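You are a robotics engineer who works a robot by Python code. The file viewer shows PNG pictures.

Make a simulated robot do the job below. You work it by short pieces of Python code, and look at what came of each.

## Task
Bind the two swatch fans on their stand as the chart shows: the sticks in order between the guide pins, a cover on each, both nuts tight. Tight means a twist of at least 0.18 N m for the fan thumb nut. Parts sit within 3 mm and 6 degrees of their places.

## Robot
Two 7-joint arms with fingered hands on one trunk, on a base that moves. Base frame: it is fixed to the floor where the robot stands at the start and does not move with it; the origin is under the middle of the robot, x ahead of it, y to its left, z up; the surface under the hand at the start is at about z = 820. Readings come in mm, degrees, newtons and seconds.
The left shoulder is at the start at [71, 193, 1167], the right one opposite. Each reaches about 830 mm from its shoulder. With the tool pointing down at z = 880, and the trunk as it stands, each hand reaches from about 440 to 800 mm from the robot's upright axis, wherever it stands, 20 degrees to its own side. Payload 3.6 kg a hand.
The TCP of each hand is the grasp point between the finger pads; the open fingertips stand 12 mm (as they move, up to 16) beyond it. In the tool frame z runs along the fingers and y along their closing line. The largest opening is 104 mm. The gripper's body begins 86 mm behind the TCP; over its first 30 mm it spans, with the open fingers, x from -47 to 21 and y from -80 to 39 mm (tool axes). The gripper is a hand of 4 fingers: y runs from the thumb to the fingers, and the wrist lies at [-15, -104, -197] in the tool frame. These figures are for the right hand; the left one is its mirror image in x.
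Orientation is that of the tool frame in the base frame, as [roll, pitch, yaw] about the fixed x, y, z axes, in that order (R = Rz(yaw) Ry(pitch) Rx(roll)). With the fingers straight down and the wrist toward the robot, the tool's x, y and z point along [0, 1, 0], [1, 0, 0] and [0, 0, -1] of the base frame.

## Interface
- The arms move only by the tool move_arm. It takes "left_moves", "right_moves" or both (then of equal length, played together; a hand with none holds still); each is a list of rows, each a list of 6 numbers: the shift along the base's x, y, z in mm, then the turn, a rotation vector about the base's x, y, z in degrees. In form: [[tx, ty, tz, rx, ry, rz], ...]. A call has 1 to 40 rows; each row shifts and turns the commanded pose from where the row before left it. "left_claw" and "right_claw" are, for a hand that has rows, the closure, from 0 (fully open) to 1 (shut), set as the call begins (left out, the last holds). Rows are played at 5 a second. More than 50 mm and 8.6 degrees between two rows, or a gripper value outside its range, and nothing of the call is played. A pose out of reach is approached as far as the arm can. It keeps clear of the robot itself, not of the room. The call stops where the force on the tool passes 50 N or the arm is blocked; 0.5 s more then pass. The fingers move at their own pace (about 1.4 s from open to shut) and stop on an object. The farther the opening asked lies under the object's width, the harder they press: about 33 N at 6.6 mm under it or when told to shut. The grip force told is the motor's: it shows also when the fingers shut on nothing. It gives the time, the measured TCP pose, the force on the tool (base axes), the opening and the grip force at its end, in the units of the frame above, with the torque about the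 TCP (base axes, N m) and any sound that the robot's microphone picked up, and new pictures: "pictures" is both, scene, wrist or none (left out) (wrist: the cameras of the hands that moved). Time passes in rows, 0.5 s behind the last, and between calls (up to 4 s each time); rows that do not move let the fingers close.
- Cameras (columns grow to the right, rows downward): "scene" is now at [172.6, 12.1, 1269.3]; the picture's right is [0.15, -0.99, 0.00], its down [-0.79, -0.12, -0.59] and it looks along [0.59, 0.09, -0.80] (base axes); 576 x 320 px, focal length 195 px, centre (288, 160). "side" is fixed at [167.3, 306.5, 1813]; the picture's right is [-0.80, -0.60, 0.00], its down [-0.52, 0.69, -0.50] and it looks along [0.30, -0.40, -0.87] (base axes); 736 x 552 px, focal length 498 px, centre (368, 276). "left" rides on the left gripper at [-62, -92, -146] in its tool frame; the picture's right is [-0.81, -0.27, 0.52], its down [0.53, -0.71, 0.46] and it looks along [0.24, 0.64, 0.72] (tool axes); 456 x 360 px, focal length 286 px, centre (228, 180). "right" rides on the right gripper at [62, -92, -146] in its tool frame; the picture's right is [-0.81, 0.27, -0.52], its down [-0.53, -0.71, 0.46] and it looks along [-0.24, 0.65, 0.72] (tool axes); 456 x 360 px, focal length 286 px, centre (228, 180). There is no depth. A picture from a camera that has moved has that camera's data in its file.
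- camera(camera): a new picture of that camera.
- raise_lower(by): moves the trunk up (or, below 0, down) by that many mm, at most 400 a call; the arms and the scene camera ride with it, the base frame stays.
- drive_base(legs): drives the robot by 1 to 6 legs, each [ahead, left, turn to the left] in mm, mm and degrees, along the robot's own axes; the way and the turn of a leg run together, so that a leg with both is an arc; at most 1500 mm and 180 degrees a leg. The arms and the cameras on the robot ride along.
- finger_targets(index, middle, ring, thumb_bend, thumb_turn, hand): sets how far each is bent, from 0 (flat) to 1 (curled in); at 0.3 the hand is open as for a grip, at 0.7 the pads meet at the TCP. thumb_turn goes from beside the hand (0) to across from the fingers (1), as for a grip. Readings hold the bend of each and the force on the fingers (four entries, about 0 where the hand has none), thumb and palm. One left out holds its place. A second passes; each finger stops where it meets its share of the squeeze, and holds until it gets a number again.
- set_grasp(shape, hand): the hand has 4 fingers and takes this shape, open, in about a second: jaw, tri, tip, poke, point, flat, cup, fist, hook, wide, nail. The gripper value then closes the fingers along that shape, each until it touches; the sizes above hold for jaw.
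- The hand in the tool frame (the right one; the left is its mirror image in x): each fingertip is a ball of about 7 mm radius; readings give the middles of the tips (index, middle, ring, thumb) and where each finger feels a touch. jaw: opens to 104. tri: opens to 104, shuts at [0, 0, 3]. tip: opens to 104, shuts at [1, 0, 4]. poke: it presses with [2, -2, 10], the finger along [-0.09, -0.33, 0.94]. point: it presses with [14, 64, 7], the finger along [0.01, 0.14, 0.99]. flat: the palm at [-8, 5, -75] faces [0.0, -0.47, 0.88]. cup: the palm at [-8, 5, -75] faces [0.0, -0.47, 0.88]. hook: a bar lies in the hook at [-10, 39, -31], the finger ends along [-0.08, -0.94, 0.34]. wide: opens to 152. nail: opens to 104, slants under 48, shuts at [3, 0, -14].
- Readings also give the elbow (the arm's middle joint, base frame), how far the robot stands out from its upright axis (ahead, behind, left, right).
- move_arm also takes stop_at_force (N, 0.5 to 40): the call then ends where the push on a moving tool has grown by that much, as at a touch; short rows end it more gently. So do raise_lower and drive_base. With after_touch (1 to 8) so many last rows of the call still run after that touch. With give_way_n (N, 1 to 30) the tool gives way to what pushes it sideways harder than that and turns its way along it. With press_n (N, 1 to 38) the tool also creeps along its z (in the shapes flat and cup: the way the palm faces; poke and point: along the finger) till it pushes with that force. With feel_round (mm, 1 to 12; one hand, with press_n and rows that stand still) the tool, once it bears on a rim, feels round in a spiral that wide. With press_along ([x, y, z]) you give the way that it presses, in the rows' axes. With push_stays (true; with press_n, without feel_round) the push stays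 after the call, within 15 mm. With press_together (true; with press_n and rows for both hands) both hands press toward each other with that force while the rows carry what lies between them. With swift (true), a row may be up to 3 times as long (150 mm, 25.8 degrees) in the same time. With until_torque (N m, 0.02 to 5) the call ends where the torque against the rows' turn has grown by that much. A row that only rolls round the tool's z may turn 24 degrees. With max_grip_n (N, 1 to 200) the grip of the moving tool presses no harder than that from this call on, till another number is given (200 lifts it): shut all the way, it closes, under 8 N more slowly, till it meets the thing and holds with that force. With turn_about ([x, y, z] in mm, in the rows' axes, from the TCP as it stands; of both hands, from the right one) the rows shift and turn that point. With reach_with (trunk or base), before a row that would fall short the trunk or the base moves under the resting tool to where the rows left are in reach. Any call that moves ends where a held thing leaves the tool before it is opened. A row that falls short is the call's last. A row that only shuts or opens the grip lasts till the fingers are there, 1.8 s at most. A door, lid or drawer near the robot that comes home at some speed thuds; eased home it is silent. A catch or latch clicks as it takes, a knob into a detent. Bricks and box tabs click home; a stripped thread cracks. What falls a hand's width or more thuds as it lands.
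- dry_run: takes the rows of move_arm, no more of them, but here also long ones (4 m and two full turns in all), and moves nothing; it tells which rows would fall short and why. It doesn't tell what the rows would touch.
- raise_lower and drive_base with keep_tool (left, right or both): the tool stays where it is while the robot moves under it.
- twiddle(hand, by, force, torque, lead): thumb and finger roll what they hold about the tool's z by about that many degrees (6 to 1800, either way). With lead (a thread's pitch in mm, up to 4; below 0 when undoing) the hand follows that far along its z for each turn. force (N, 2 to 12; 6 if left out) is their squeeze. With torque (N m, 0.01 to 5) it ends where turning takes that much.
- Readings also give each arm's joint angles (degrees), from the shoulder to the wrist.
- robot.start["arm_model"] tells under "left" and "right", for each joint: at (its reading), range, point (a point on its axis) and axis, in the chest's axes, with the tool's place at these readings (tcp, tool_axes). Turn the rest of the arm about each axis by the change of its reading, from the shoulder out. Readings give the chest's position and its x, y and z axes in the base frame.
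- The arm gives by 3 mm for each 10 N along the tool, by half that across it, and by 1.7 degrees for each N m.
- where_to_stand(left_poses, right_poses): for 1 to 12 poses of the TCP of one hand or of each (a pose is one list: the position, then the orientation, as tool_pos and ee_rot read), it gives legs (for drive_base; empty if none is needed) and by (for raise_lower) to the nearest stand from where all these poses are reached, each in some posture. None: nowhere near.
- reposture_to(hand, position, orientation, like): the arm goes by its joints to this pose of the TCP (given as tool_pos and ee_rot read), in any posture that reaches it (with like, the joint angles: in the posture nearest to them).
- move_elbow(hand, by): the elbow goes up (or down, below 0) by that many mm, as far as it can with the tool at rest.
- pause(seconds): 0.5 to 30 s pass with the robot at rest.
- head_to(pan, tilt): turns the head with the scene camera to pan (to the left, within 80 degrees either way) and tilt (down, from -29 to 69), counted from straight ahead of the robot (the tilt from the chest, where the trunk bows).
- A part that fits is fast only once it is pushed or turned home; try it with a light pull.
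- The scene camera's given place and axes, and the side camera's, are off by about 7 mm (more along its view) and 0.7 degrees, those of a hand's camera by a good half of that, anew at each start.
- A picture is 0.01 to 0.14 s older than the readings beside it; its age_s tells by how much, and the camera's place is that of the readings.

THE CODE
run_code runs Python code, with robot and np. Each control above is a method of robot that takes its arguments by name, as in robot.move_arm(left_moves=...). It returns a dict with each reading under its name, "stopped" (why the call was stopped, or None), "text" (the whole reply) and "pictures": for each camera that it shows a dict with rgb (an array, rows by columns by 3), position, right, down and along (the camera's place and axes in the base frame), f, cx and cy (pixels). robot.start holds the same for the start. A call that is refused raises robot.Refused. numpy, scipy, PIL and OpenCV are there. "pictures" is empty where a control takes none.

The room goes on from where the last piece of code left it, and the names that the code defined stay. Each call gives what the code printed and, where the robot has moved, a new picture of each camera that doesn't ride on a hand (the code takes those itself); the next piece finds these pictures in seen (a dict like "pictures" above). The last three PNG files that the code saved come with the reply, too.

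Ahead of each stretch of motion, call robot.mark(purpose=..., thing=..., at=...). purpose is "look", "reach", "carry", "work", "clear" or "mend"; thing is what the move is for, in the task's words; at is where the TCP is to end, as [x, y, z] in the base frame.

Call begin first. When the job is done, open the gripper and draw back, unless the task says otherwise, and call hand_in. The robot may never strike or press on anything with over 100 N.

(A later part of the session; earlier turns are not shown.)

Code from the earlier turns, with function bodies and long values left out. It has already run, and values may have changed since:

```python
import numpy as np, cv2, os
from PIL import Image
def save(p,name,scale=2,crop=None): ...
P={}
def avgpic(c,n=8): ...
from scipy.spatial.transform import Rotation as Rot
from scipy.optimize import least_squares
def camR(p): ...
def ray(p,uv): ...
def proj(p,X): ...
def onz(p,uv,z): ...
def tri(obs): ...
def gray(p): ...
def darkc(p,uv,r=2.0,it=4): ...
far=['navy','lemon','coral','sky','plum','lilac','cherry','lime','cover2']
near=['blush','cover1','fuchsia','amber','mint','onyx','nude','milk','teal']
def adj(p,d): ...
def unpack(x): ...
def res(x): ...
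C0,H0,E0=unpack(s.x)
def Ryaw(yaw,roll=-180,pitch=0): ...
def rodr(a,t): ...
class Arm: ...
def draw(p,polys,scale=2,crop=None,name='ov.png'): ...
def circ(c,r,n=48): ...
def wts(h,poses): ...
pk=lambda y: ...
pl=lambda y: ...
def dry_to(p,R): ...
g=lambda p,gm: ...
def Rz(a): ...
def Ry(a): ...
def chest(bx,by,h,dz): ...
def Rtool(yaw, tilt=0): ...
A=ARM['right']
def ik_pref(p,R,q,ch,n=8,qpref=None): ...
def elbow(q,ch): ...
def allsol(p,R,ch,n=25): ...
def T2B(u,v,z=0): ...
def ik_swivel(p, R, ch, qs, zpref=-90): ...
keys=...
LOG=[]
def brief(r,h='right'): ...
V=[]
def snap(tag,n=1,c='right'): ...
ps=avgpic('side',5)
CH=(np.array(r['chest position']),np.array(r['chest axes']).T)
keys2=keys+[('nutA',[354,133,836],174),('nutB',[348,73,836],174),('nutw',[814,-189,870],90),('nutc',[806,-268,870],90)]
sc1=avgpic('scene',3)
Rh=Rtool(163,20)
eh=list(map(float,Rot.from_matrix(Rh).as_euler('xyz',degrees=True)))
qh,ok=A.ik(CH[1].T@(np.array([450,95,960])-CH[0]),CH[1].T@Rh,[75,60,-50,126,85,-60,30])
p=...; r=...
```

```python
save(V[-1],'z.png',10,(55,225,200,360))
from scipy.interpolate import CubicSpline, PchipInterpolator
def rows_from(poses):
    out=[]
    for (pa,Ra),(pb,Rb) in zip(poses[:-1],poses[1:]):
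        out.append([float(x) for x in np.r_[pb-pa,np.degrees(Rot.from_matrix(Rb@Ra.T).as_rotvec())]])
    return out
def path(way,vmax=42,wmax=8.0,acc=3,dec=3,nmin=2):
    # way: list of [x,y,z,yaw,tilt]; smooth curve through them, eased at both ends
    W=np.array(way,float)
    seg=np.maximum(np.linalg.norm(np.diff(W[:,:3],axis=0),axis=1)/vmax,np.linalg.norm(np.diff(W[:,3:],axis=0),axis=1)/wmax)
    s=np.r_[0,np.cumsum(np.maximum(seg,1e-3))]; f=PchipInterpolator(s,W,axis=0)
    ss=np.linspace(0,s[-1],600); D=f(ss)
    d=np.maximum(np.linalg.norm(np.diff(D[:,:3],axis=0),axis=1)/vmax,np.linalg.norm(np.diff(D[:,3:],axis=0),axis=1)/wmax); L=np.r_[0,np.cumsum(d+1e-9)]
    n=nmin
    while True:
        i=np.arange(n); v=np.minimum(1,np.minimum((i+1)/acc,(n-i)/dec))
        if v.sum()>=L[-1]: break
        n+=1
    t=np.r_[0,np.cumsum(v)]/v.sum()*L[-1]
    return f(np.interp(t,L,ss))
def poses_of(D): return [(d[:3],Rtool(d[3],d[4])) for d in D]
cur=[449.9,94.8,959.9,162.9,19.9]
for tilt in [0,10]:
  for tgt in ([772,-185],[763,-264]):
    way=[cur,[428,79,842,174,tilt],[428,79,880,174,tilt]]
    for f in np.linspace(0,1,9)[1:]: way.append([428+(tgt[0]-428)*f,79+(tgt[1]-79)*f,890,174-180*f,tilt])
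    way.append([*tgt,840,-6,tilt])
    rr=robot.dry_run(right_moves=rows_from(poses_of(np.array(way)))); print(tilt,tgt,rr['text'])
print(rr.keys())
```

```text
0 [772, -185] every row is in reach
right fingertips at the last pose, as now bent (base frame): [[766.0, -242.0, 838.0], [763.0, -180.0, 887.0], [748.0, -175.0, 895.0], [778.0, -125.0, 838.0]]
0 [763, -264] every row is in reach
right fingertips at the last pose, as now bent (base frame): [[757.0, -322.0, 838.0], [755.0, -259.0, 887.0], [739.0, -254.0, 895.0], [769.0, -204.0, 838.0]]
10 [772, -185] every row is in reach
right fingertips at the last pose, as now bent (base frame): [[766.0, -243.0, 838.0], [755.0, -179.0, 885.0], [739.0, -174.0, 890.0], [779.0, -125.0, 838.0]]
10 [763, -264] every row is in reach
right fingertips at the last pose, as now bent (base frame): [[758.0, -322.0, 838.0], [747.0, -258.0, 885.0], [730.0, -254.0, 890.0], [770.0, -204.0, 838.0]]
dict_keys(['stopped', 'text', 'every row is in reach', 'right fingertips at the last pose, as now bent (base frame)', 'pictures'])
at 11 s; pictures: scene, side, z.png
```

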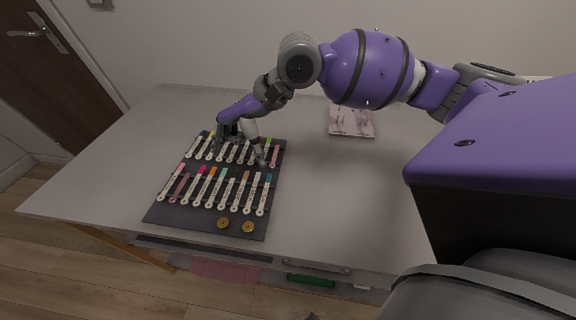

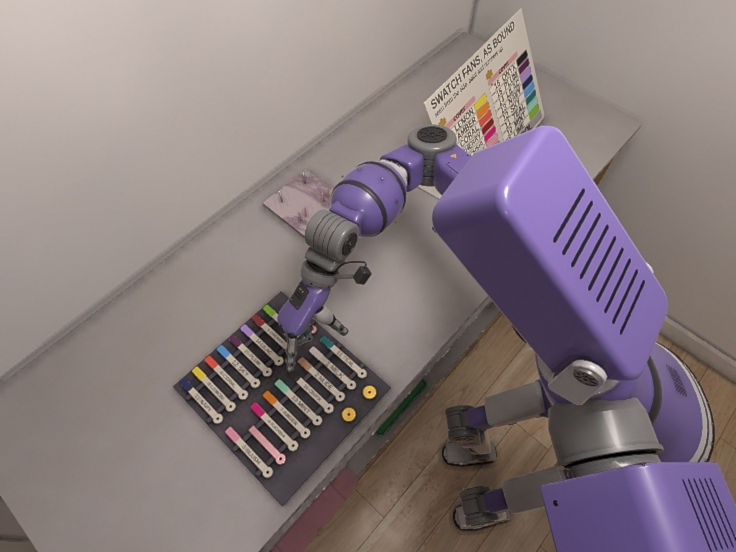

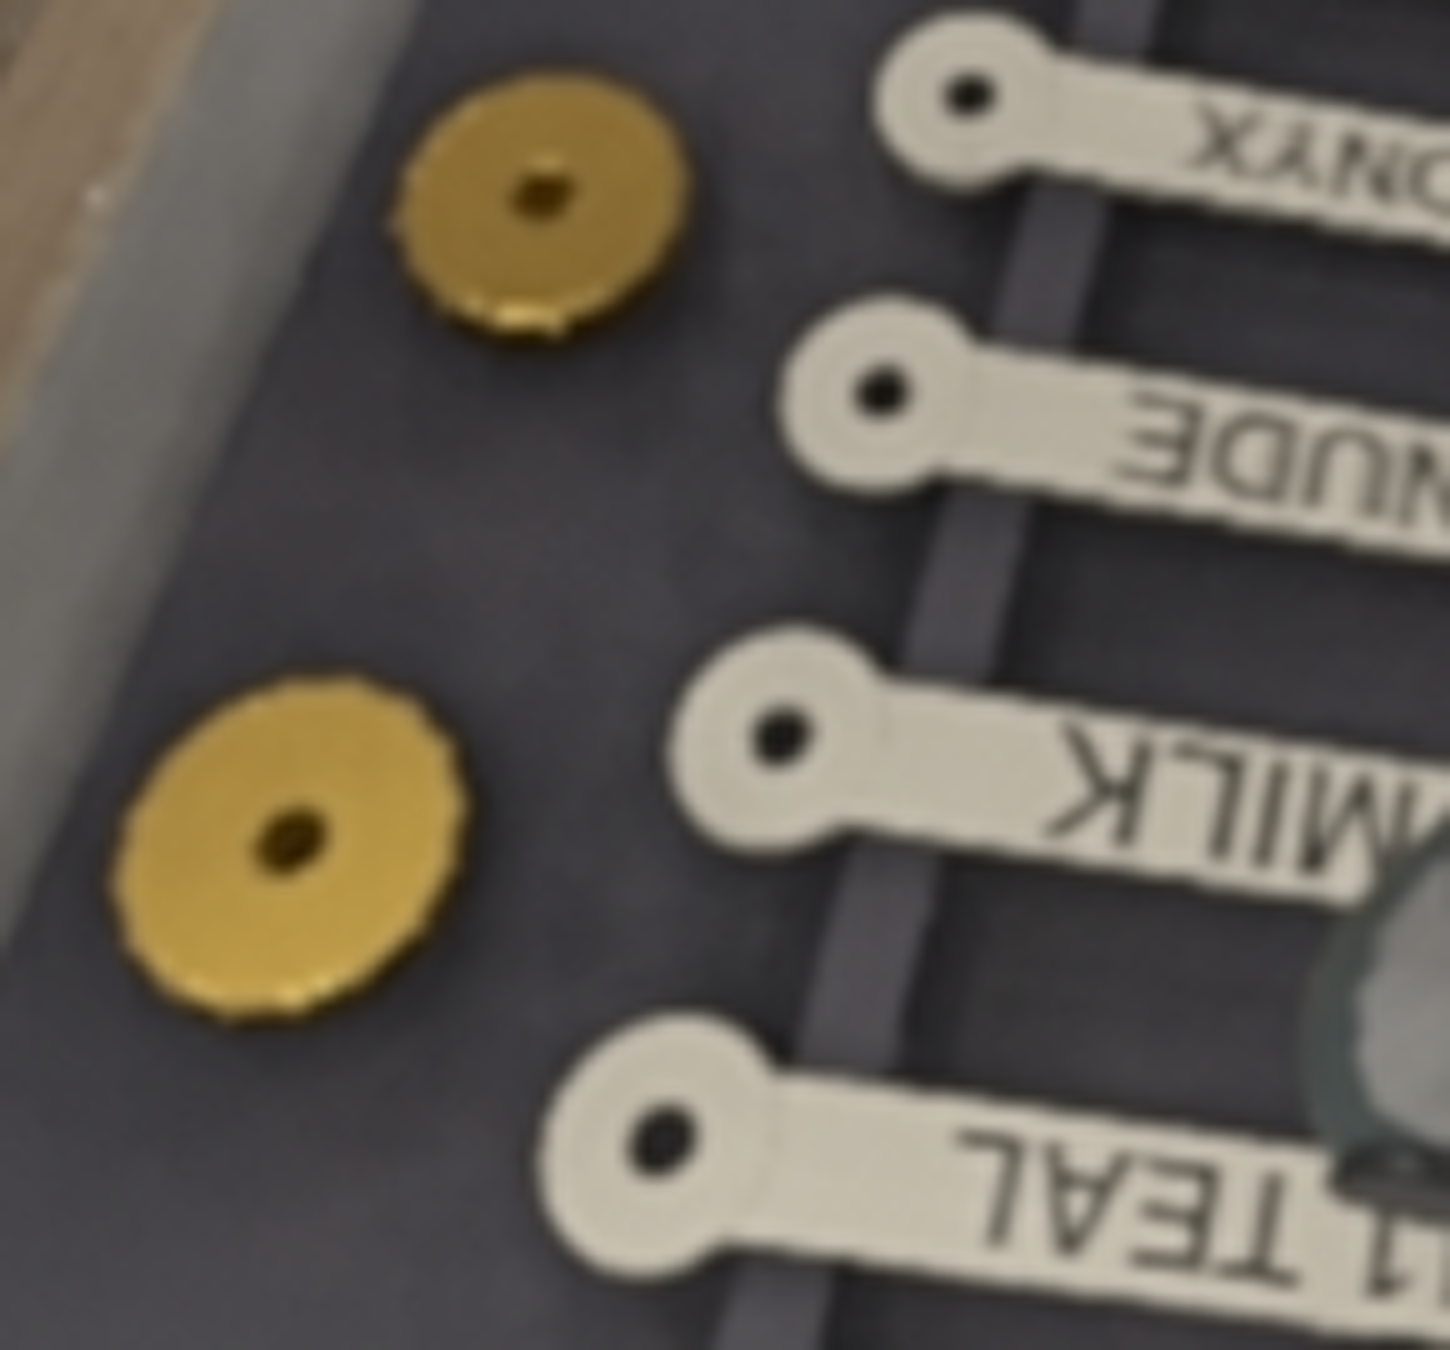

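```python
from scipy.ndimage import map_coordinates, gaussian_filter
def sample(p,X,ch=None):
    X=np.asarray(X,float); uv=np.atleast_2d(proj(p,X.reshape(-1,3)))
    key='g' if ch is None else 'g%s'%ch
    if key not in p:
        from scipy.ndimage import spline_filter
        f=p['f32'] if 'f32' in p else p['rgb'].astype(np.float32)
        p[key]=spline_filter(f.mean(2) if ch is None else f[...,ch],3)
    v=map_coordinates(p[key],[uv[:,1]-.5,uv[:,0]-.5],order=3,prefilter=False,mode='nearest')
    return v.reshape(X.shape[:-1])
def rect(p,c,yaw,xr,yr,res=0.2,Rp=None):
    Rp=Rz(yaw) if Rp is None else Rp
    xs=np.arange(xr[0],xr[1],res)+res/2; ys=np.arange(yr[1],yr[0],-res)-res/2
    XX,YY=np.meshgrid(xs,ys); X=np.array(c)+XX[...,None]*Rp[:,0]+YY[...,None]*Rp[:,1]
    uv=proj(p,X.reshape(-1,3)).reshape(XX.shape+(2,)).astype(np.float32)-.5
    return cv2.remap(p['rgb'],uv[...,0],uv[...,1],cv2.INTER_CUBIC)
def fit_circle(p,c,r0,angs,sign,w,Rp=np.eye(3),it=3,fixr=False,ch=None):
    # edge of a circle in the plane through c; sign=-1: bright inside
    c=np.array(c,float); r=r0
    D=np.cos(np.radians(angs))[:,None]*Rp[:,0]+np.sin(np.radians(angs))[:,None]*Rp[:,1]
    for k in range(it):
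        t=np.arange(-w,w+.01,0.05); S=sample(p,c+D[:,None,:]*(r+t)[None,:,None],ch)
        G=sign*np.gradient(gaussian_filter(S,(0,3)),axis=1); mx=G.max(1,keepdims=True)
        Wg=np.clip(G-0.5*mx,0,None); e=(Wg*t).sum(1)/(Wg.sum(1)+1e-9)+r
        ok=mx[:,0]>0.3*np.median(mx)
        xy=np.stack([np.cos(np.radians(angs))*e,np.sin(np.radians(angs))*e],1)[ok]
        s=least_squares(lambda x:np.hypot(xy[:,0]-x[0],xy[:,1]-x[1])-(r0 if fixr else x[2]),[0,0,r],loss='soft_l1',f_scale=.1)
        c=c+s.x[0]*Rp[:,0]+s.x[1]*Rp[:,1]; r=r0 if fixr else s.x[2]; w=max(w*.7,1.2)
    return c,r,np.sqrt(np.mean(s.fun**2))
def find_hole(p,c,yaw=-6,rs=7):
    xs=np.arange(-rs,rs+.01,.5); XX,YY=np.meshgrid(xs,xs); Cc=np.array(c)+np.stack([XX,YY,0*XX],-1)
    a=np.radians(np.arange(0,360,30)); ring=np.stack([np.cos(a),np.sin(a),0*a],1)
    sc_=sample(p,Cc[:,:,None,:]+6*ring).mean(2)-sample(p,Cc[:,:,None,:]+.8*ring).mean(2)
    i=np.unravel_index(sc_.argmax(),sc_.shape); c=Cc[i]
    co,ro,eo=fit_circle(p,c,10,yaw+np.arange(55,306,5.),-1,2.2)
    ci,ri,ei=fit_circle(p,co,2.5,np.arange(0,360,10.),1,1.8)
    return co,ro,eo,ci,ri,ei
vis={0:['blush','cover1','fuchsia','amber','mint','navy','lemon','coral','sky','plum','lilac'],1:['blush','fuchsia','amber','mint','onyx','nude','milk','teal','lime']}
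for i in vis:
    V[i]['obs']={}
    for k in vis[i]:
        co,ro,eo,ci,ri,ei=find_hole(V[i],H0[k]); V[i]['obs'][k]=proj(V[i],co); print(i,k,(co-H0[k])[:2],'r %.2f e %.2f'%(ro,eo),(ci-co)[:2],'ri %.2f'%ri)
Image.fromarray(np.vstack([rect(V[0],H0['fuchsia'],-6,(-20,130),(-50,50),.125),rect(V[1],H0['teal'],-6,(-20,130),(-15,15),.125)])).save('z.png')
```

```text
0 blush [ 2.79 -0.4 ] r 9.50 e 0.05 [-0.24  0.1 ] ri 2.27
0 cover1 [ 2.73 -0.39] r 9.41 e 0.09 [-0.16  0.  ] ri 2.36
0 fuchsia [ 2.65 -0.4 ] r 9.44 e 0.06 [-0.27 -0.04] ri 2.26
0 amber [ 2.66 -0.25] r 9.46 e 0.07 [-0.27  0.  ] ri 2.41
0 mint [ 2.42 -0.57] r 9.35 e 0.07 [-0.2  -0.05] ri 2.45
0 navy [ 2.66 -0.61] r 9.64 e 0.06 [0.03 0.14] ri 1.96
0 lemon [ 2.64 -0.53] r 9.73 e 0.08 [0.02 0.15] ri 1.97
0 coral [ 2.68 -0.62] r 9.73 e 0.04 [0.05 0.03] ri 2.00
0 sky [ 2.62 -0.55] r 9.69 e 0.05 [ 0.02 -0.06] ri 1.95
0 plum [ 2.36 -0.7 ] r 9.65 e 0.05 [ 0.23 -0.02] ri 1.93
0 lilac [ 2.48 -0.76] r 9.66 e 0.09 [ 0.16 -0.03] ri 2.06
1 blush [2.82 2.39] r 9.55 e 0.06 [-0.08  0.47] ri 2.18
1 fuchsia [2.92 2.47] r 9.83 e 0.05 [-0.32  0.  ] ri 2.08
1 amber [2.77 2.52] r 9.69 e 0.07 [-0.18  0.06] ri 2.06
1 mint [2.52 1.9 ] r 9.67 e 0.09 [-0.19  0.06] ri 2.09
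1 onyx [2.54 1.55] r 9.56 e 0.07 [-0.19  0.09] ri 2.25
1 nude [2.16 1.73] r 9.45 e 0.06 [-0.17  0.01] ri 2.31
1 milk [2.   1.56] r 9.38 e 0.06 [-0.06 -0.04] ri 2.35
1 teal [2.06 1.32] r 9.36 e 0.07 [-0.08  0.02] ri 2.51
1 lime [2.35 1.31] r 9.49 e 0.07 [ 0.08 -0.08] ri 2.36
at 11 s; pictures: z.png
```

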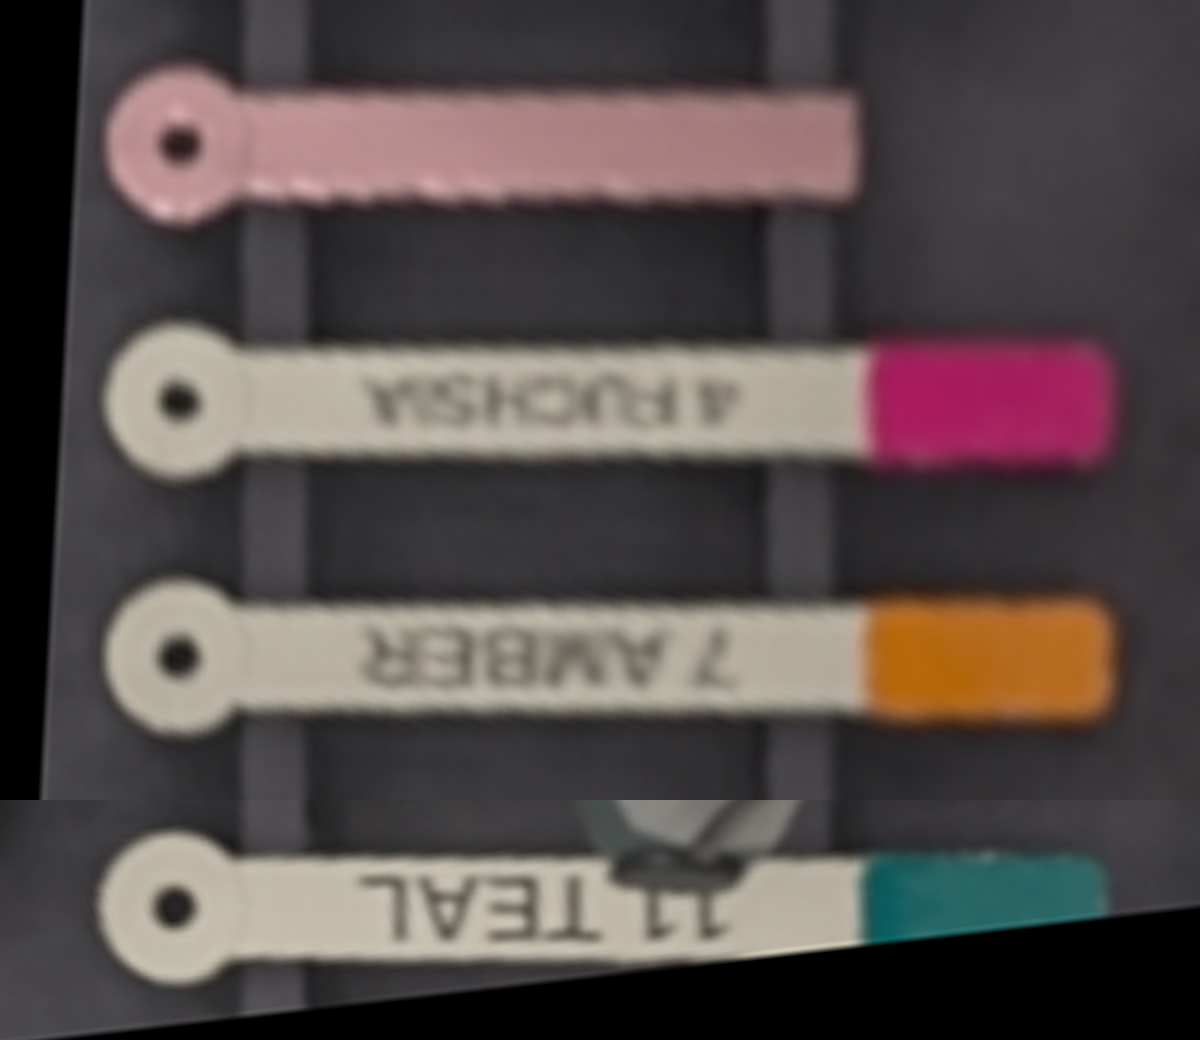

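```python
CMD=np.array([450,95,960,163,20.])
LAST=None
def go(way,claw=None,vmax=42,wmax=8.0,acc=3,dec=3,nmin=2,tail=0,head=0,**kw):
    global CMD,LAST
    D=path([list(CMD)]+[list(w) for w in way],vmax,wmax,acc,dec,nmin)
    rows=[[0.]*6]*head+rows_from(poses_of(D))+[[0.]*6]*tail
    assert len(rows)<=40,len(rows)
    if claw is not None: kw['right_claw']=float(claw)
    r=robot.move_arm(right_moves=rows,**kw); CMD=D[-1].copy(); LAST=r; LOG.append((CMD.copy(),{k:v for k,v in r.items() if k!='pictures'}))
    if r['stopped']: print('STOPPED',r['stopped'])
    return r
def look(tag,n=2):
    p=snap(tag,n); p['r']=LAST; p['cmd']=CMD.copy(); return p
robot.mark(purpose='reach',thing='stick 1 MILK',at=[436,80,875])
r=go([[436,80,875,174,0]],claw=0.81,vmax=22,wmax=6); brief(r); print(r['text'])
p=look('hover1',3); save(p,'r.png',3); print(p['position'])
```

```text
t 12.6 stop None pos [436.6, 79.6, 874.3] rot [179.8, 0.2, 174.2] F [0.3, 0.6, 1.0] w 20.0 g 0.2
  q [67.4, 66.4, -54.1, 132.5, 55.7, -58.4, 21.1] elb [474.3, -312.7, 1067.5] tips [[1.4, 13.3, 2.6], [-9.1, -4.2, -47.9], [-25.7, -7.4, -56.5], [0.5, -15.7, 2.3]] ff [0.0, 0.0, 0.0, 0.0, 0.0, 0.0]
t: 12.6
left_tool_pos: [164.7, 467.6, 1017.1]
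left_ee_rot: [-179.9, 0.0, 132.7]
left_ft_force: [-0.4, -0.6, -0.7]
left_wrist_torque: [0.02, -0.01, 0.03]
left_width: 103.4
left_grasp_force: 0.2
left_shape: jaw
left_bend: [0.3, 0.3, 0.3, 0.3, 0.97]
left_finger forces: [0.0, 0.1, 0.1, 0.1, 0.0, 0.0]
left_fingertips: [[-6.2, 58.3, 2.6], [11.0, 58.2, 4.3], [28.7, 59.8, 0.8], [0.1, -59.6, 2.6]]
left_joint angles: [61.2, 64.1, -11.1, 123.4, 60.2, -92.3, 34.5]
left_elbow: [-166.7, 374.5, 1065.4]
right_tool_pos: [436.6, 79.6, 874.3]
right_ee_rot: [179.8, 0.2, 174.2]
right_ft_force: [0.3, 0.6, 1.0]
right_wrist_torque: [0.0, -0.03, 0.01]
right_width: 20.0
right_grasp_force: 0.2
right_shape: tip
right_bend: [0.66, 0.93, 0.95, 0.62, 1.0]
right_finger forces: [0.0, 0.0, 0.0, 0.0, 0.0, 0.0]
right_fingertips: [[1.4, 13.3, 2.6], [-9.1, -4.2, -47.9], [-25.7, -7.4, -56.5], [0.5, -15.7, 2.3]]
right_joint angles: [67.4, 66.4, -54.1, 132.5, 55.7, -58.4, 21.1]
right_elbow: [474.3, -312.7, 1067.5]
right joints allow a turn about the tool's z of: [70.0, -210.0]
trunk travel left (down, up): [-400.0, 136.0]
robot x, y, heading: [25.9, -85.1, 42.7]
stands out: [555.0, 260.0, 549.0, 541.0]
chest position: [64.6, -52.4, 1178.4]
chest axes: [[0.6469, 0.5995, -0.4714], [-0.6797, 0.7335, 0.0], [0.3458, 0.3204, 0.8819]]
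head pan, tilt: [-39.9, 50.0]
[ 363.8   -6.3 1019.2]
at 13 s; pictures: scene, side, r.png
```

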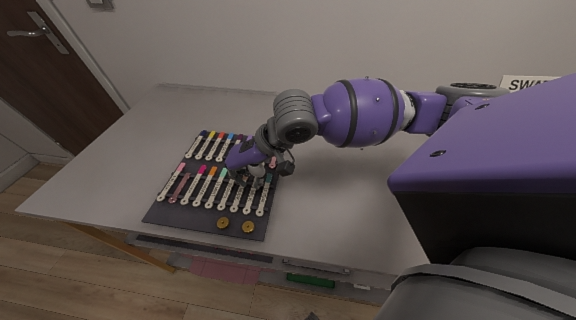

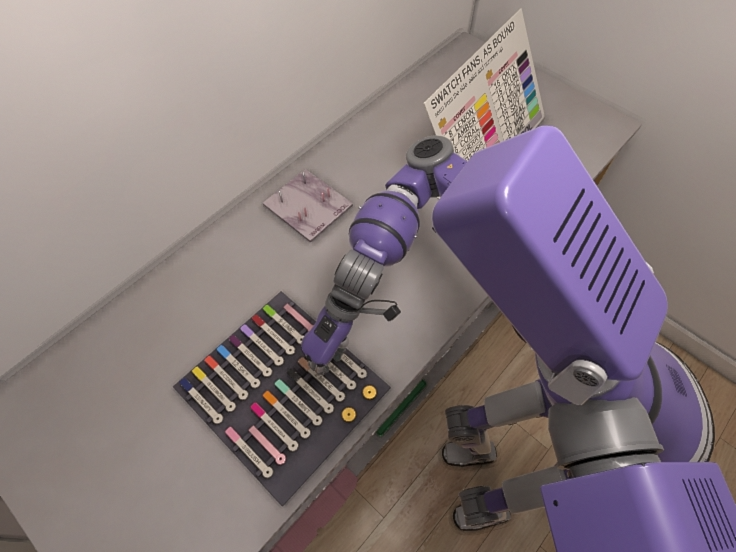

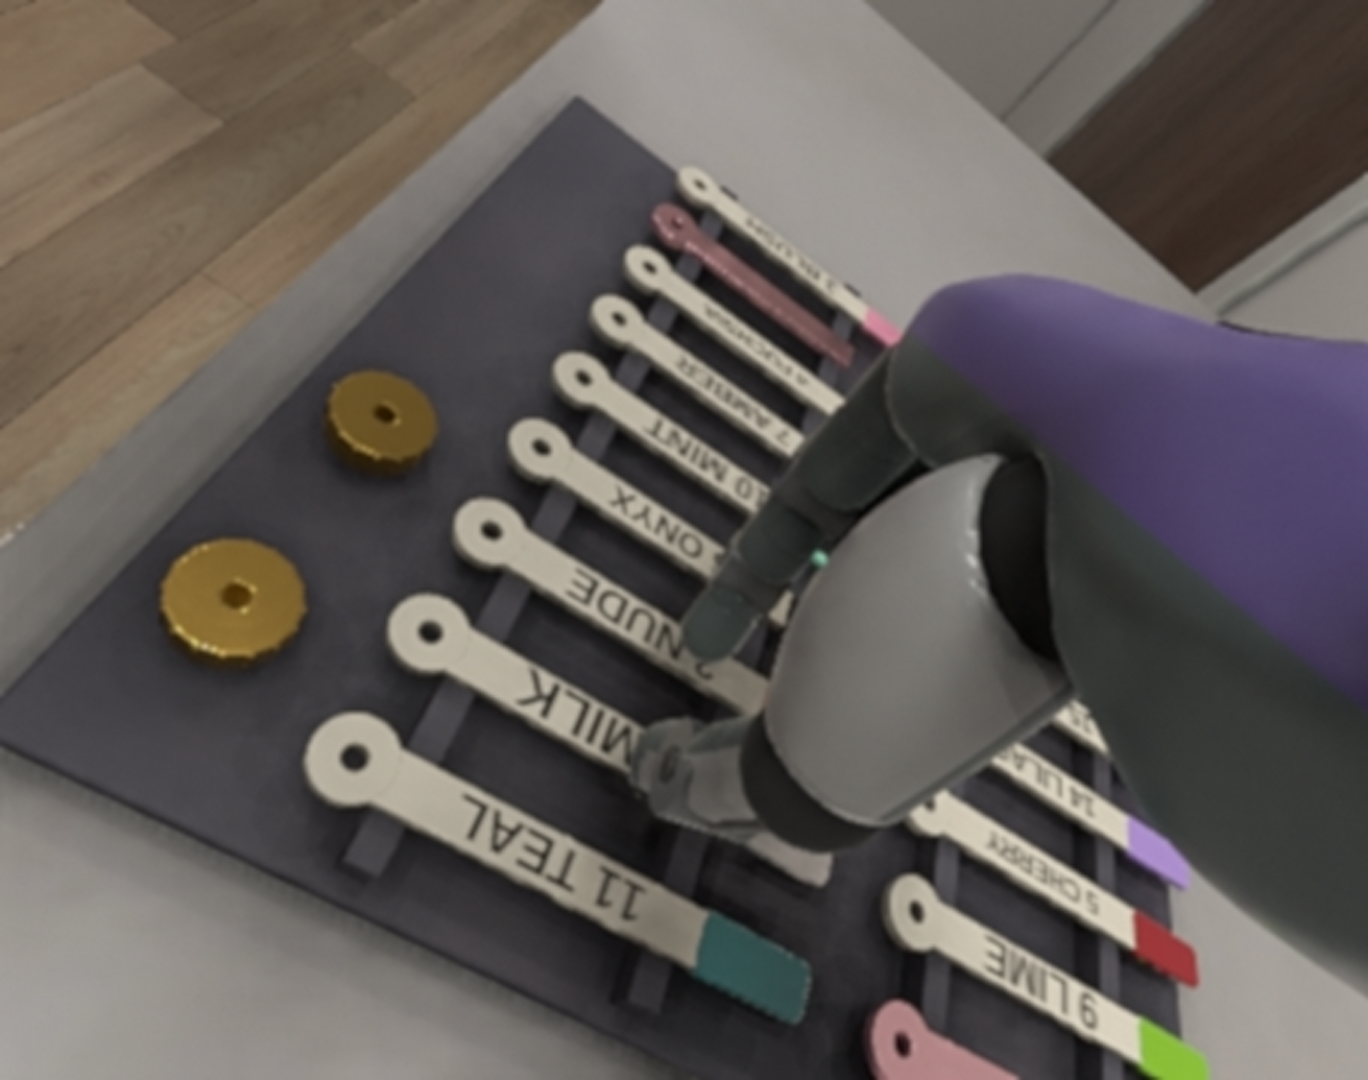

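```python
Rc_nom=Ryaw(90).T@camR(P['right']); tc_nom=np.array([62.,-92,-146]); print(Rc_nom.T.round(4).tolist())
def tool_from_cam(p):
    R=camR(p)@Rc_nom.T; return p['position']-R@tc_nom,R
def eul(R): return Rot.from_matrix(R).as_euler('xyz',degrees=True)
for p in [P['right']]+V:
    t,R=tool_from_cam(p); print(t,eul(R),p.get('r',{}).get('right_tool_pos'),p.get('r',{}).get('right_ee_rot'))
    if 'r' in p:
        r=p['r']; pp,RR=A.fk(r['right_joint angles']); Cr=np.array(r['chest axes']).T; print('   fk',Cr@pp+r['chest position'],eul(Cr@RR))
vis[2]=['fuchsia','amber','mint','onyx','nude','milk','teal','lime']
V[2]['obs']={}
for k in vis[2]:
    co,ro,eo,ci,ri,ei=find_hole(V[2],H0[k]); V[2]['obs'][k]=proj(V[2],co); print(k,(co-H0[k])[:2],'r %.2f e %.2f'%(ro,eo),(ci-co)[:2],'ri %.2f'%ri)
def grid(g):
    out={}
    for j,row in enumerate([near,far]):
        for i,k in enumerate(row): out[k]=np.array([g[0],g[1],g[2]])+Rz(g[3])@np.array([j*g[5],(7-i)*g[4],0])
    return out
def mkcam(t,R,he):
    Rc=R@Rot.from_rotvec(np.radians(he[3:])).as_matrix()@Rc_nom
    return {'position':t+R@(tc_nom+he[:3]),'right':Rc[:,0],'down':Rc[:,1],'along':Rc[:,2],'f':286.4,'cx':228.,'cy':180.}
def pert(t,R,d): return t+d[:3],Rot.from_rotvec(np.radians(d[3:6])).as_matrix()@R
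def calib(views,st=.5,sr=.12,src='cam'):
    def base(p):
        if src=='cam' or 'r' not in p: return tool_from_cam(p)
        return np.array(p['r']['right_tool_pos']),Rot.from_euler('xyz',p['r']['right_ee_rot'],degrees=True).as_matrix()
    def res(x):
        he=x[:6]; G=grid(x[6:12]); r=list(he[:3]/2.5)+list(he[3:]/.3)+[(x[10]-32)/.2]
        for i,p in enumerate(views):
            d=x[12+6*i:18+6*i]; c=mkcam(*pert(*base(p),d),he); r+=list(d[:3]/st)+list(d[3:]/sr)
            for k,uv in p['obs'].items(): r+=list((proj(c,G[k])-uv)/.15)
        return np.array(r)
    x0=np.r_[np.zeros(6),388,85,842,-6,32,145,np.zeros(6*len(views))]
    s=least_squares(res,x0); sd=np.sqrt(np.diag(np.linalg.inv(s.jac.T@s.jac)))
    print('cost',s.cost,len(s.fun)); print('he',s.x[:6],sd[:6]); print('grid',s.x[6:12],sd[6:12]); print(s.x[12:].reshape(-1,6)); return s.x
xc=calib(V); xc2=calib(V,src='read')
```

```text
[[-0.81, 0.275, -0.518], [-0.5331, -0.7135, 0.4547], [-0.2445, 0.6444, 0.7245]]
[ 533.8 -127.5 1065.5] [-180.    0.   90.] None None
[ 504.11  180.11 1066.09] [179.88   0.09 132.78] None None
[449.03  93.85 961.05] [-179.96  -19.95  162.88] [449.9, 94.8, 959.9] [-179.9, -19.9, 162.9]
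   fk [448.87  95.6  960.68] [-179.93  -19.91  162.99]
[435.06  79.18 873.46] [179.9    0.1  174.19] [436.6, 79.6, 874.3] [179.8, 0.2, 174.2]
   fk [436.75  80.55 875.45] [179.95   0.25 174.21]
fuchsia [0.07 2.66] r 9.82 e 0.10 [-0.48 -0.04] ri 2.23
amber [-0.02  2.6 ] r 9.70 e 0.13 [-0.35 -0.13] ri 2.25
mint [-0.24  2.1 ] r 9.58 e 0.11 [-0.25 -0.04] ri 2.33
onyx [-0.24  1.74] r 9.47 e 0.08 [-0.21  0.08] ri 2.40
nude [-0.57  1.92] r 9.38 e 0.07 [-0.14  0.09] ri 2.46
milk [-0.67  1.93] r 9.27 e 0.06 [-0.06  0.01] ri 2.56
teal [-0.55  1.86] r 9.25 e 0.05 [-0.13  0.03] ri 2.62
lime [-0.2   2.56] r 9.48 e 0.11 [-0.03  0.02] ri 2.41
cost 11.951729483569528 81
he [ 0.12 -1.67  1.98  0.19  0.47  0.1 ] [1.12 1.4  1.61 0.1  0.12 0.25]
grid [384.25  83.33 839.91  -6.29  32.09 145.09] [1.09 1.4  1.65 0.25 0.1  0.46]
[[ 0.19  0.37  0.03 -0.01 -0.03  0.02]
 [-0.38  0.01 -0.75 -0.    0.   -0.  ]
 [ 0.19 -0.38  0.72 -0.02  0.1  -0.03]]
cost 10.385967872395444 81
he [ 1.57 -0.57  1.61  0.23  0.53 -0.09] [1.11 1.4  1.61 0.1  0.12 0.25]
grid [383.92  85.16 840.94  -6.08  32.01 144.72] [1.09 1.4  1.65 0.25 0.1  0.46]
[[ 0.17  0.26 -0.05 -0.03 -0.05  0.04]
 [-0.33 -0.31 -0.21  0.03  0.   -0.02]
 [ 0.15  0.05  0.26 -0.06  0.13 -0.02]]
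at 13 s; pictures: none, as the robot has not moved
```

```python
def base_pose(p):
    t,R=tool_from_cam(p)
    if 'r' not in p: return t+[1.1,.8,0],R
    t2=np.array(p['r']['right_tool_pos']); R2=Rot.from_euler('xyz',p['r']['right_ee_rot'],degrees=True).as_matrix()
    return (t+[1.1,.8,0])*.4+t2*.6, Rot.from_matrix([R,R2]).mean().as_matrix()
def calib(views,st=.4,sr=.08):
    B=[base_pose(p) for p in views]
    def res(x):
        he=x[:6]; G=grid(x[6:12]); r=list(he[:3]/2.5)+list(he[3:]/.3)+[(x[10]-32)/.05]
        for i,p in enumerate(views):
            d=x[12+6*i:18+6*i]; c=mkcam(*pert(*B[i],d),he); r+=list(d[:3]/st)+list(d[3:]/sr)
            for k,uv in p['obs'].items(): r+=list((proj(c,G[k])-uv)/.15)
        return np.array(r)
    x0=np.r_[np.zeros(6),388,85,842,-6,32,145,np.zeros(6*len(views))]
    s=least_squares(res,x0); sd=np.sqrt(np.diag(np.linalg.inv(s.jac.T@s.jac)))
    print('cost',s.cost,len(s.fun)); print('he',s.x[:6],sd[:6]); print('grid',s.x[6:12],sd[6:12]); print(s.x[12:].reshape(-1,6))
    for i,p in enumerate(views):
        p['T']=pert(*B[i],s.x[12+6*i:18+6*i]); p['cal']=dict(p,**mkcam(*p['T'],s.x[:6]))
    return s.x
xc=calib(V); HE=xc[:6]; GRID=xc[6:12]; G=grid(GRID)
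def ballpoly(p,c,r):
    d=c-p['position']; d=d/np.linalg.norm(d); a=np.cross(d,[0,0,1.]); a/=np.linalg.norm(a); b=np.cross(d,a); t=np.linspace(0,2*np.pi,40)
    return c+r*(np.cos(t)[:,None]*a+np.sin(t)[:,None]*b)
ims=[]
for i,tips,crop in [(2,[[1.4,13.3,2.6],[.5,-15.7,2.3]],(195,175,285,285)),(1,[[.3,58,3],[0,-60,2.4]],(225,120,315,230)),(1,[[.3,58,3],[0,-60,2.4]],(165,250,255,360))]:
    p=V[i]['cal']; t,R=V[i]['T']; p=dict(p,rgb=(255*(p['rgb']/255.)**.6).astype(np.uint8))
    ims.append(draw(p,[(ballpoly(p,t+R@np.array(x),7),(255,0,0)) for x in tips],7,crop,None))
Image.fromarray(np.hstack(ims)).save('z.png')
X=tri([(V[1]['cal'],(432/3,362/3)),(V[2]['cal'],(577/3,96/3)),(C0['side'],(738/6+160,1358/6+280))]); print('mat corner',X,tri([(V[1]['cal'],(432/3,362/3)),(V[2]['cal'],(577/3,96/3))]))
print('table corner',tri([(V[1]['cal'],(532/3,68/3)),(V[0]['cal'],(0,22/3))]))
print('nutA',tri([(V[1]['cal'],(327/3,734/3)),(V[2]['cal'],(384/3,413/3))]),'nutB',tri([(V[1]['cal'],(252/3,927/3)),(V[2]['cal'],(235/3,596/3))]))
```

```text
cost 10.460786223213836 81
he [ 0.14 -1.31  1.86  0.22  0.51 -0.01] [0.91 1.26 1.37 0.09 0.1  0.23]
grid [385.26  84.3  840.52  -6.17  32.02 144.77] [0.86 1.22 1.37 0.23 0.05 0.24]
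[[ 0.08  0.14 -0.14 -0.03 -0.02  0.04]
 [-0.2  -0.05 -0.24  0.01 -0.   -0.01]
 [ 0.13 -0.09  0.38 -0.01  0.06 -0.03]]
mat corner [352.45 333.09 827.08] [352.53 335.1  825.79]
table corner [408.28 520.26 910.26]
nutA [352.94 133.92 839.47] nutB [346.51  74.61 838.41]
at 13 s; pictures: z.png
```

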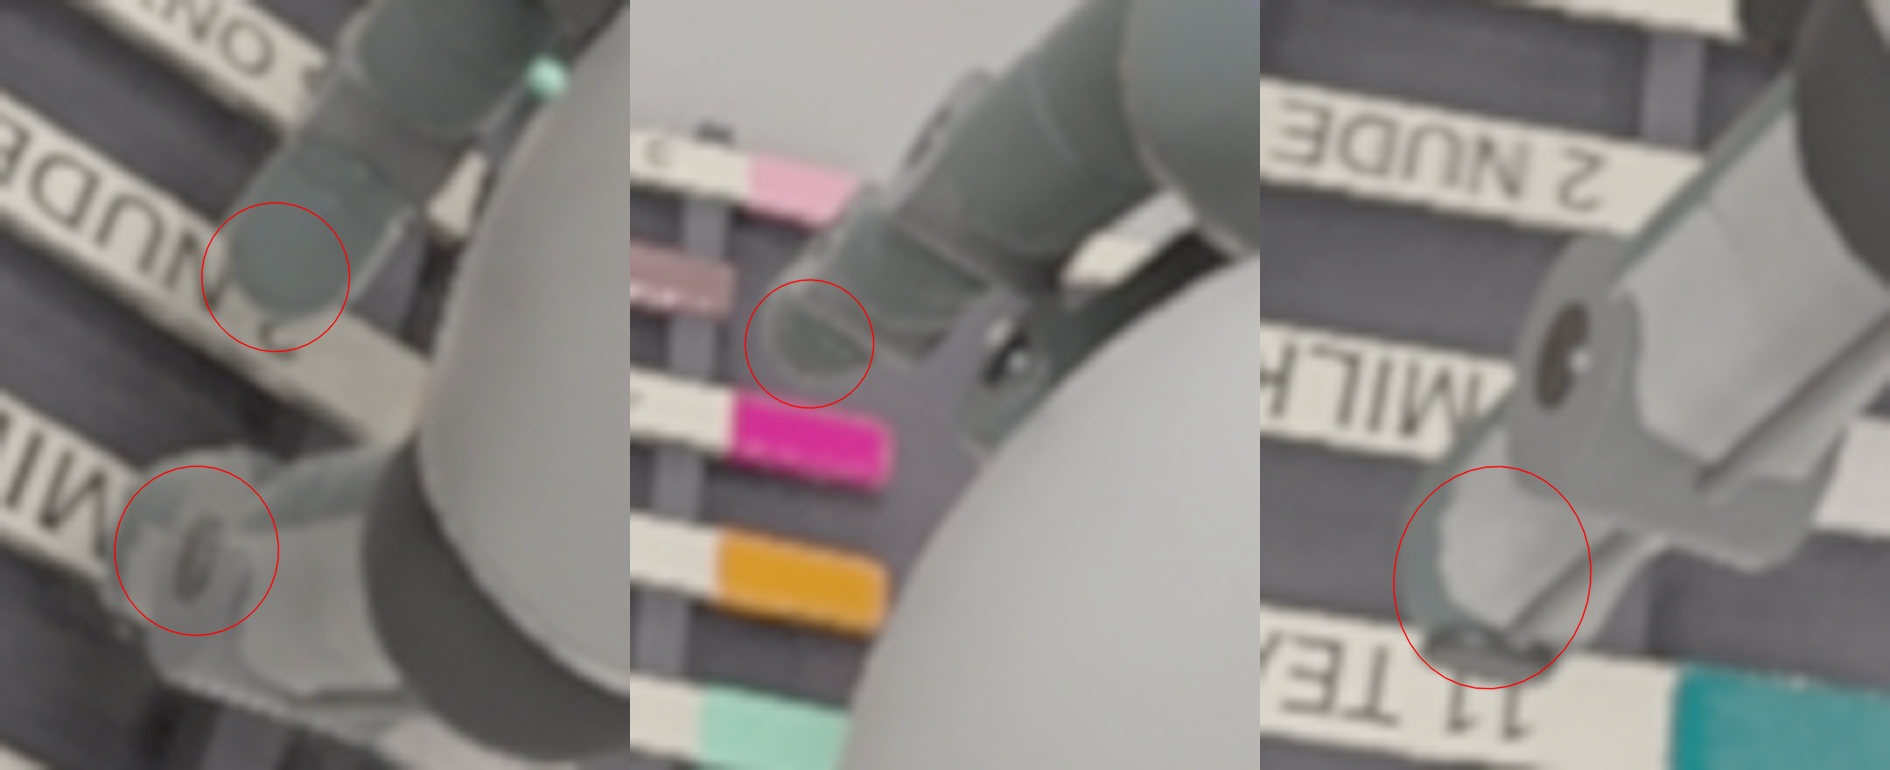

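```python
PIN=np.array([0.7,-0.8,3.0])
def yaw_of(R): return np.degrees(np.arctan2(R[1,0],R[0,0]))
t,R=V[2]['T']; print(t,eul(R))
gp=G['milk']+Rz(GRID[3])@[48,0,-2.0]; yw=180+GRID[3]
tt=gp-Rtool(yw)@PIN
tgt=CMD+np.r_[tt-t,yw-yaw_of(R),0]; print(tt,tgt)
robot.mark(purpose='reach',thing='stick 1 MILK',at=list(map(float,tt)))
r=go([[tgt[0],tgt[1],tgt[2]+18,tgt[3],0],tgt],vmax=8,acc=2,dec=2,stop_at_force=3); brief(r)
p=look('at_milk',3); save(p,'r.png',6,(90,130,320,300))
```

```text
[436.55  79.66 874.34] [179.87   0.09 174.17]
[433.77  79.86 841.52] [433.22  80.2  842.18 173.66   0.  ]
t 14.5 stop None pos [433.2, 80.9, 842.1] rot [179.9, 0.2, 173.7] F [-0.2, 0.4, 0.2] w 20.7 g 0.0
  q [63.2, 64.9, -56.0, 130.4, 49.8, -55.1, 21.9] elb [469.7, -312.3, 1052.5] tips [[0.2, 16.1, 4.6], [-9.0, -4.2, -46.8], [-23.9, -7.7, -55.9], [-0.4, -17.9, 3.1]] ff [0.0, 0.0, 0.0, 0.0, 0.0, 0.0]
at 15 s; pictures: scene, side, r.png
```

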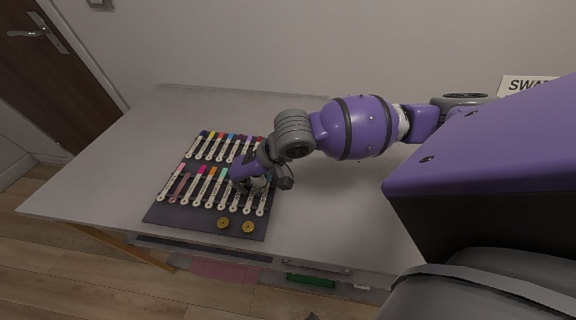

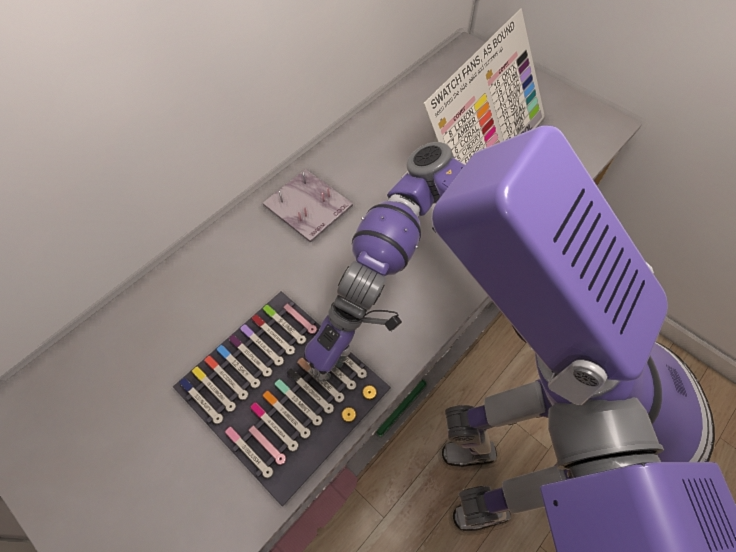

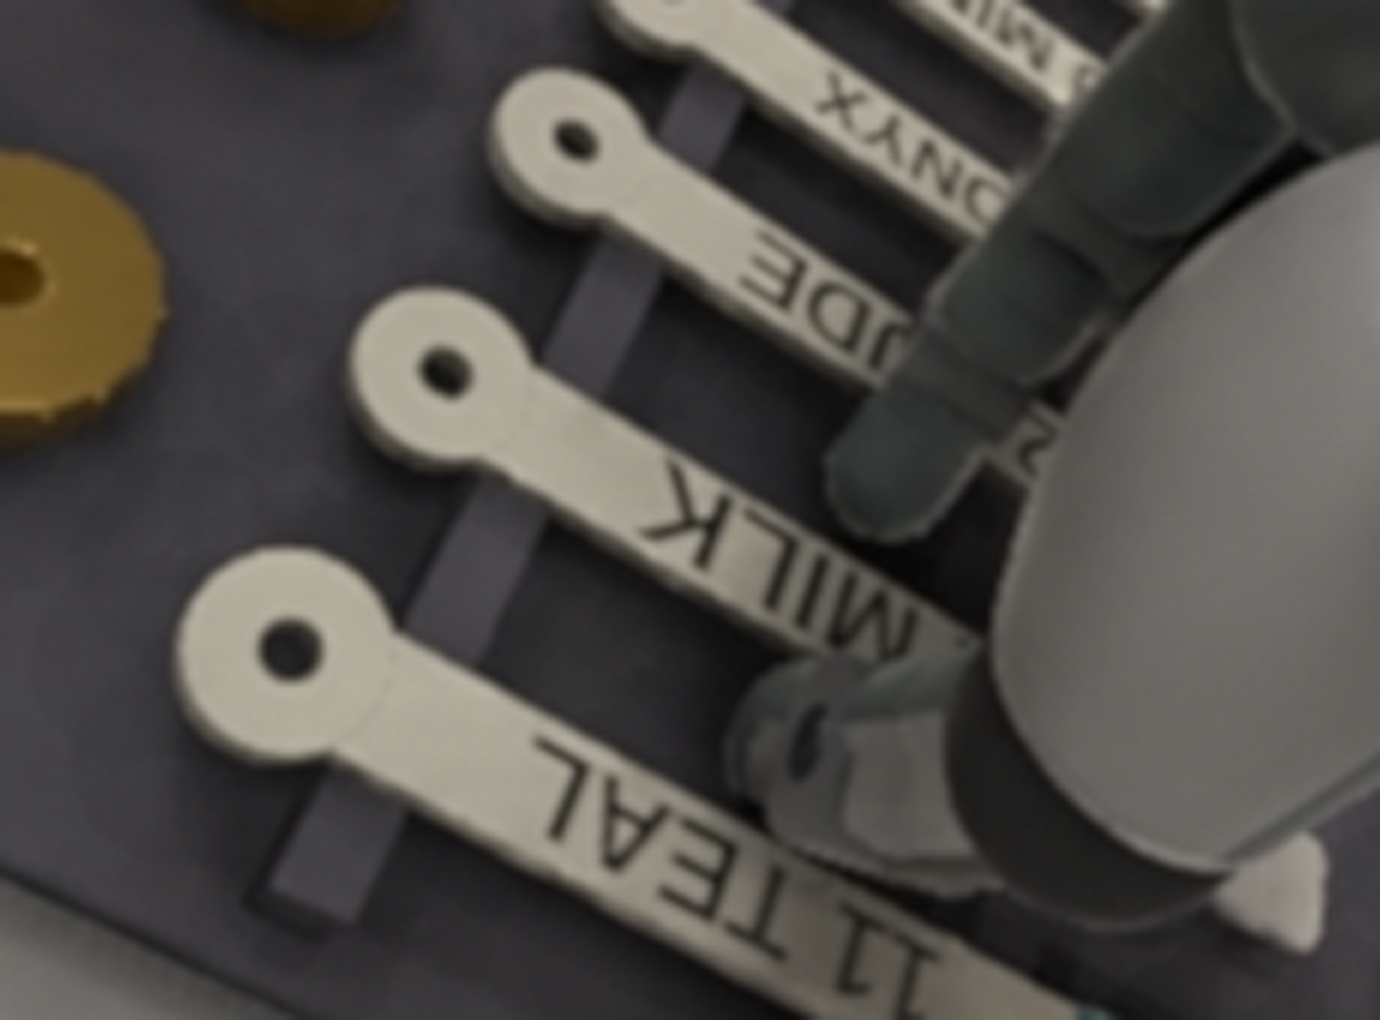

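```python
def calcam(p):
    p['T']=base_pose(p); p['cal']=dict(p,**mkcam(*p['T'],HE)); return p['cal']
def addobs(p,ks):
    c=calcam(p); p['obs']={}
    for k in ks:
        co,ro,eo,ci,ri,ei=find_hole(c,G[k],rs=4); p['obs'][k]=proj(c,co); print(k,(co-G[k])[:2],'r %.2f e %.2f'%(ro,eo),(ci-co)[:2],'ri %.2f'%ri)
addobs(V[3],['amber','mint','onyx','nude','milk','teal'])
xc=calib(V[:4]); HE=xc[:6]; GRID=xc[6:12]; G=grid(GRID)
t,R=V[3]['T']; print('hole in tool',R.T@(G['milk']-t))
robot.mark(purpose='reach',thing='stick 1 MILK',at=list(map(float,t)))
r=robot.move_arm(right_moves=[[0]*6],right_claw=1.0,max_grip_n=10); LAST=r; print('\n'.join(l for l in r['text'].split('\n') if not l.startswith('left')))
p=look('grip_milk',3); save(p,'r.png',6,(90,130,320,300))
```

```text
amber [-0.76  0.97] r 9.67 e 0.11 [-0.3  -0.22] ri 2.24
mint [-0.84  0.86] r 9.56 e 0.09 [-0.27 -0.14] ri 2.35
onyx [-0.84  0.81] r 9.44 e 0.08 [-0.24 -0.1 ] ri 2.44
nude [-0.61  3.17] r 9.35 e 0.09 [-0.09 -0.03] ri 2.51
milk [-0.93  0.61] r 9.26 e 0.05 [-0.04  0.02] ri 2.58
teal [-0.91  0.47] r 9.25 e 0.05 [-0.03  0.03] ri 2.70
cost 154.69551215353826 99
he [-0.62 -2.34  3.44  0.02  0.49  0.07] [0.88 1.23 1.3  0.08 0.1  0.23]
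grid [385.65  83.63 840.24  -6.28  31.99 144.42] [0.81 1.19 1.29 0.23 0.04 0.23]
[[-0.03 -0.02 -0.06 -0.04  0.04  0.  ]
 [-0.29 -0.2   0.2   0.01  0.01  0.01]
 [-0.34  0.03  0.75 -0.07  0.06 -0.05]
 [ 0.66  0.19 -0.88  0.13 -0.04  0.03]]
hole in tool [47.91 -2.    0.34]
t: 16.0
right_tool_pos: [433.1, 81.0, 842.4]
right_ee_rot: [180.0, 0.2, 173.7]
right_ft_force: [-0.4, -0.4, -0.6]
right_mean force: [0.0, 0.05, -0.06]
right_wrist_torque: [-0.03, -0.04, 0.01]
right_width: 9.6
right_grasp_force: 10.0
right_shape: tip
right_bend: [0.67, 0.96, 0.99, 0.66, 1.0]
right_finger forces: [8.7, 0.0, 0.0, 0.0, 8.7, 0.0]
right_fingertips: [[1.1, 9.8, 4.1], [-8.4, -4.0, -52.8], [-25.5, -7.1, -61.2], [-0.6, -12.0, 1.6]]
right_touch: [[1.0, 5.8, 3.2], -, -, [0.1, -7.2, 2.5]]
right_joint angles: [63.2, 64.9, -56.0, 130.4, 49.8, -55.2, 22.0]
right_elbow: [469.7, -312.3, 1052.5]
right joints allow a turn about the tool's z of: [70.0, -210.0]
trunk travel left (down, up): [-400.0, 136.0]
robot x, y, heading: [25.9, -85.1, 42.7]
stands out: [555.0, 260.0, 549.0, 537.0]
chest position: [64.6, -52.4, 1178.4]
chest axes: [[0.6469, 0.5994, -0.4714], [-0.6797, 0.7335, 0.0], [0.3458, 0.3204, 0.8819]]
head pan, tilt: [-39.9, 50.0]
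at 16 s; pictures: scene, side, r.png
```

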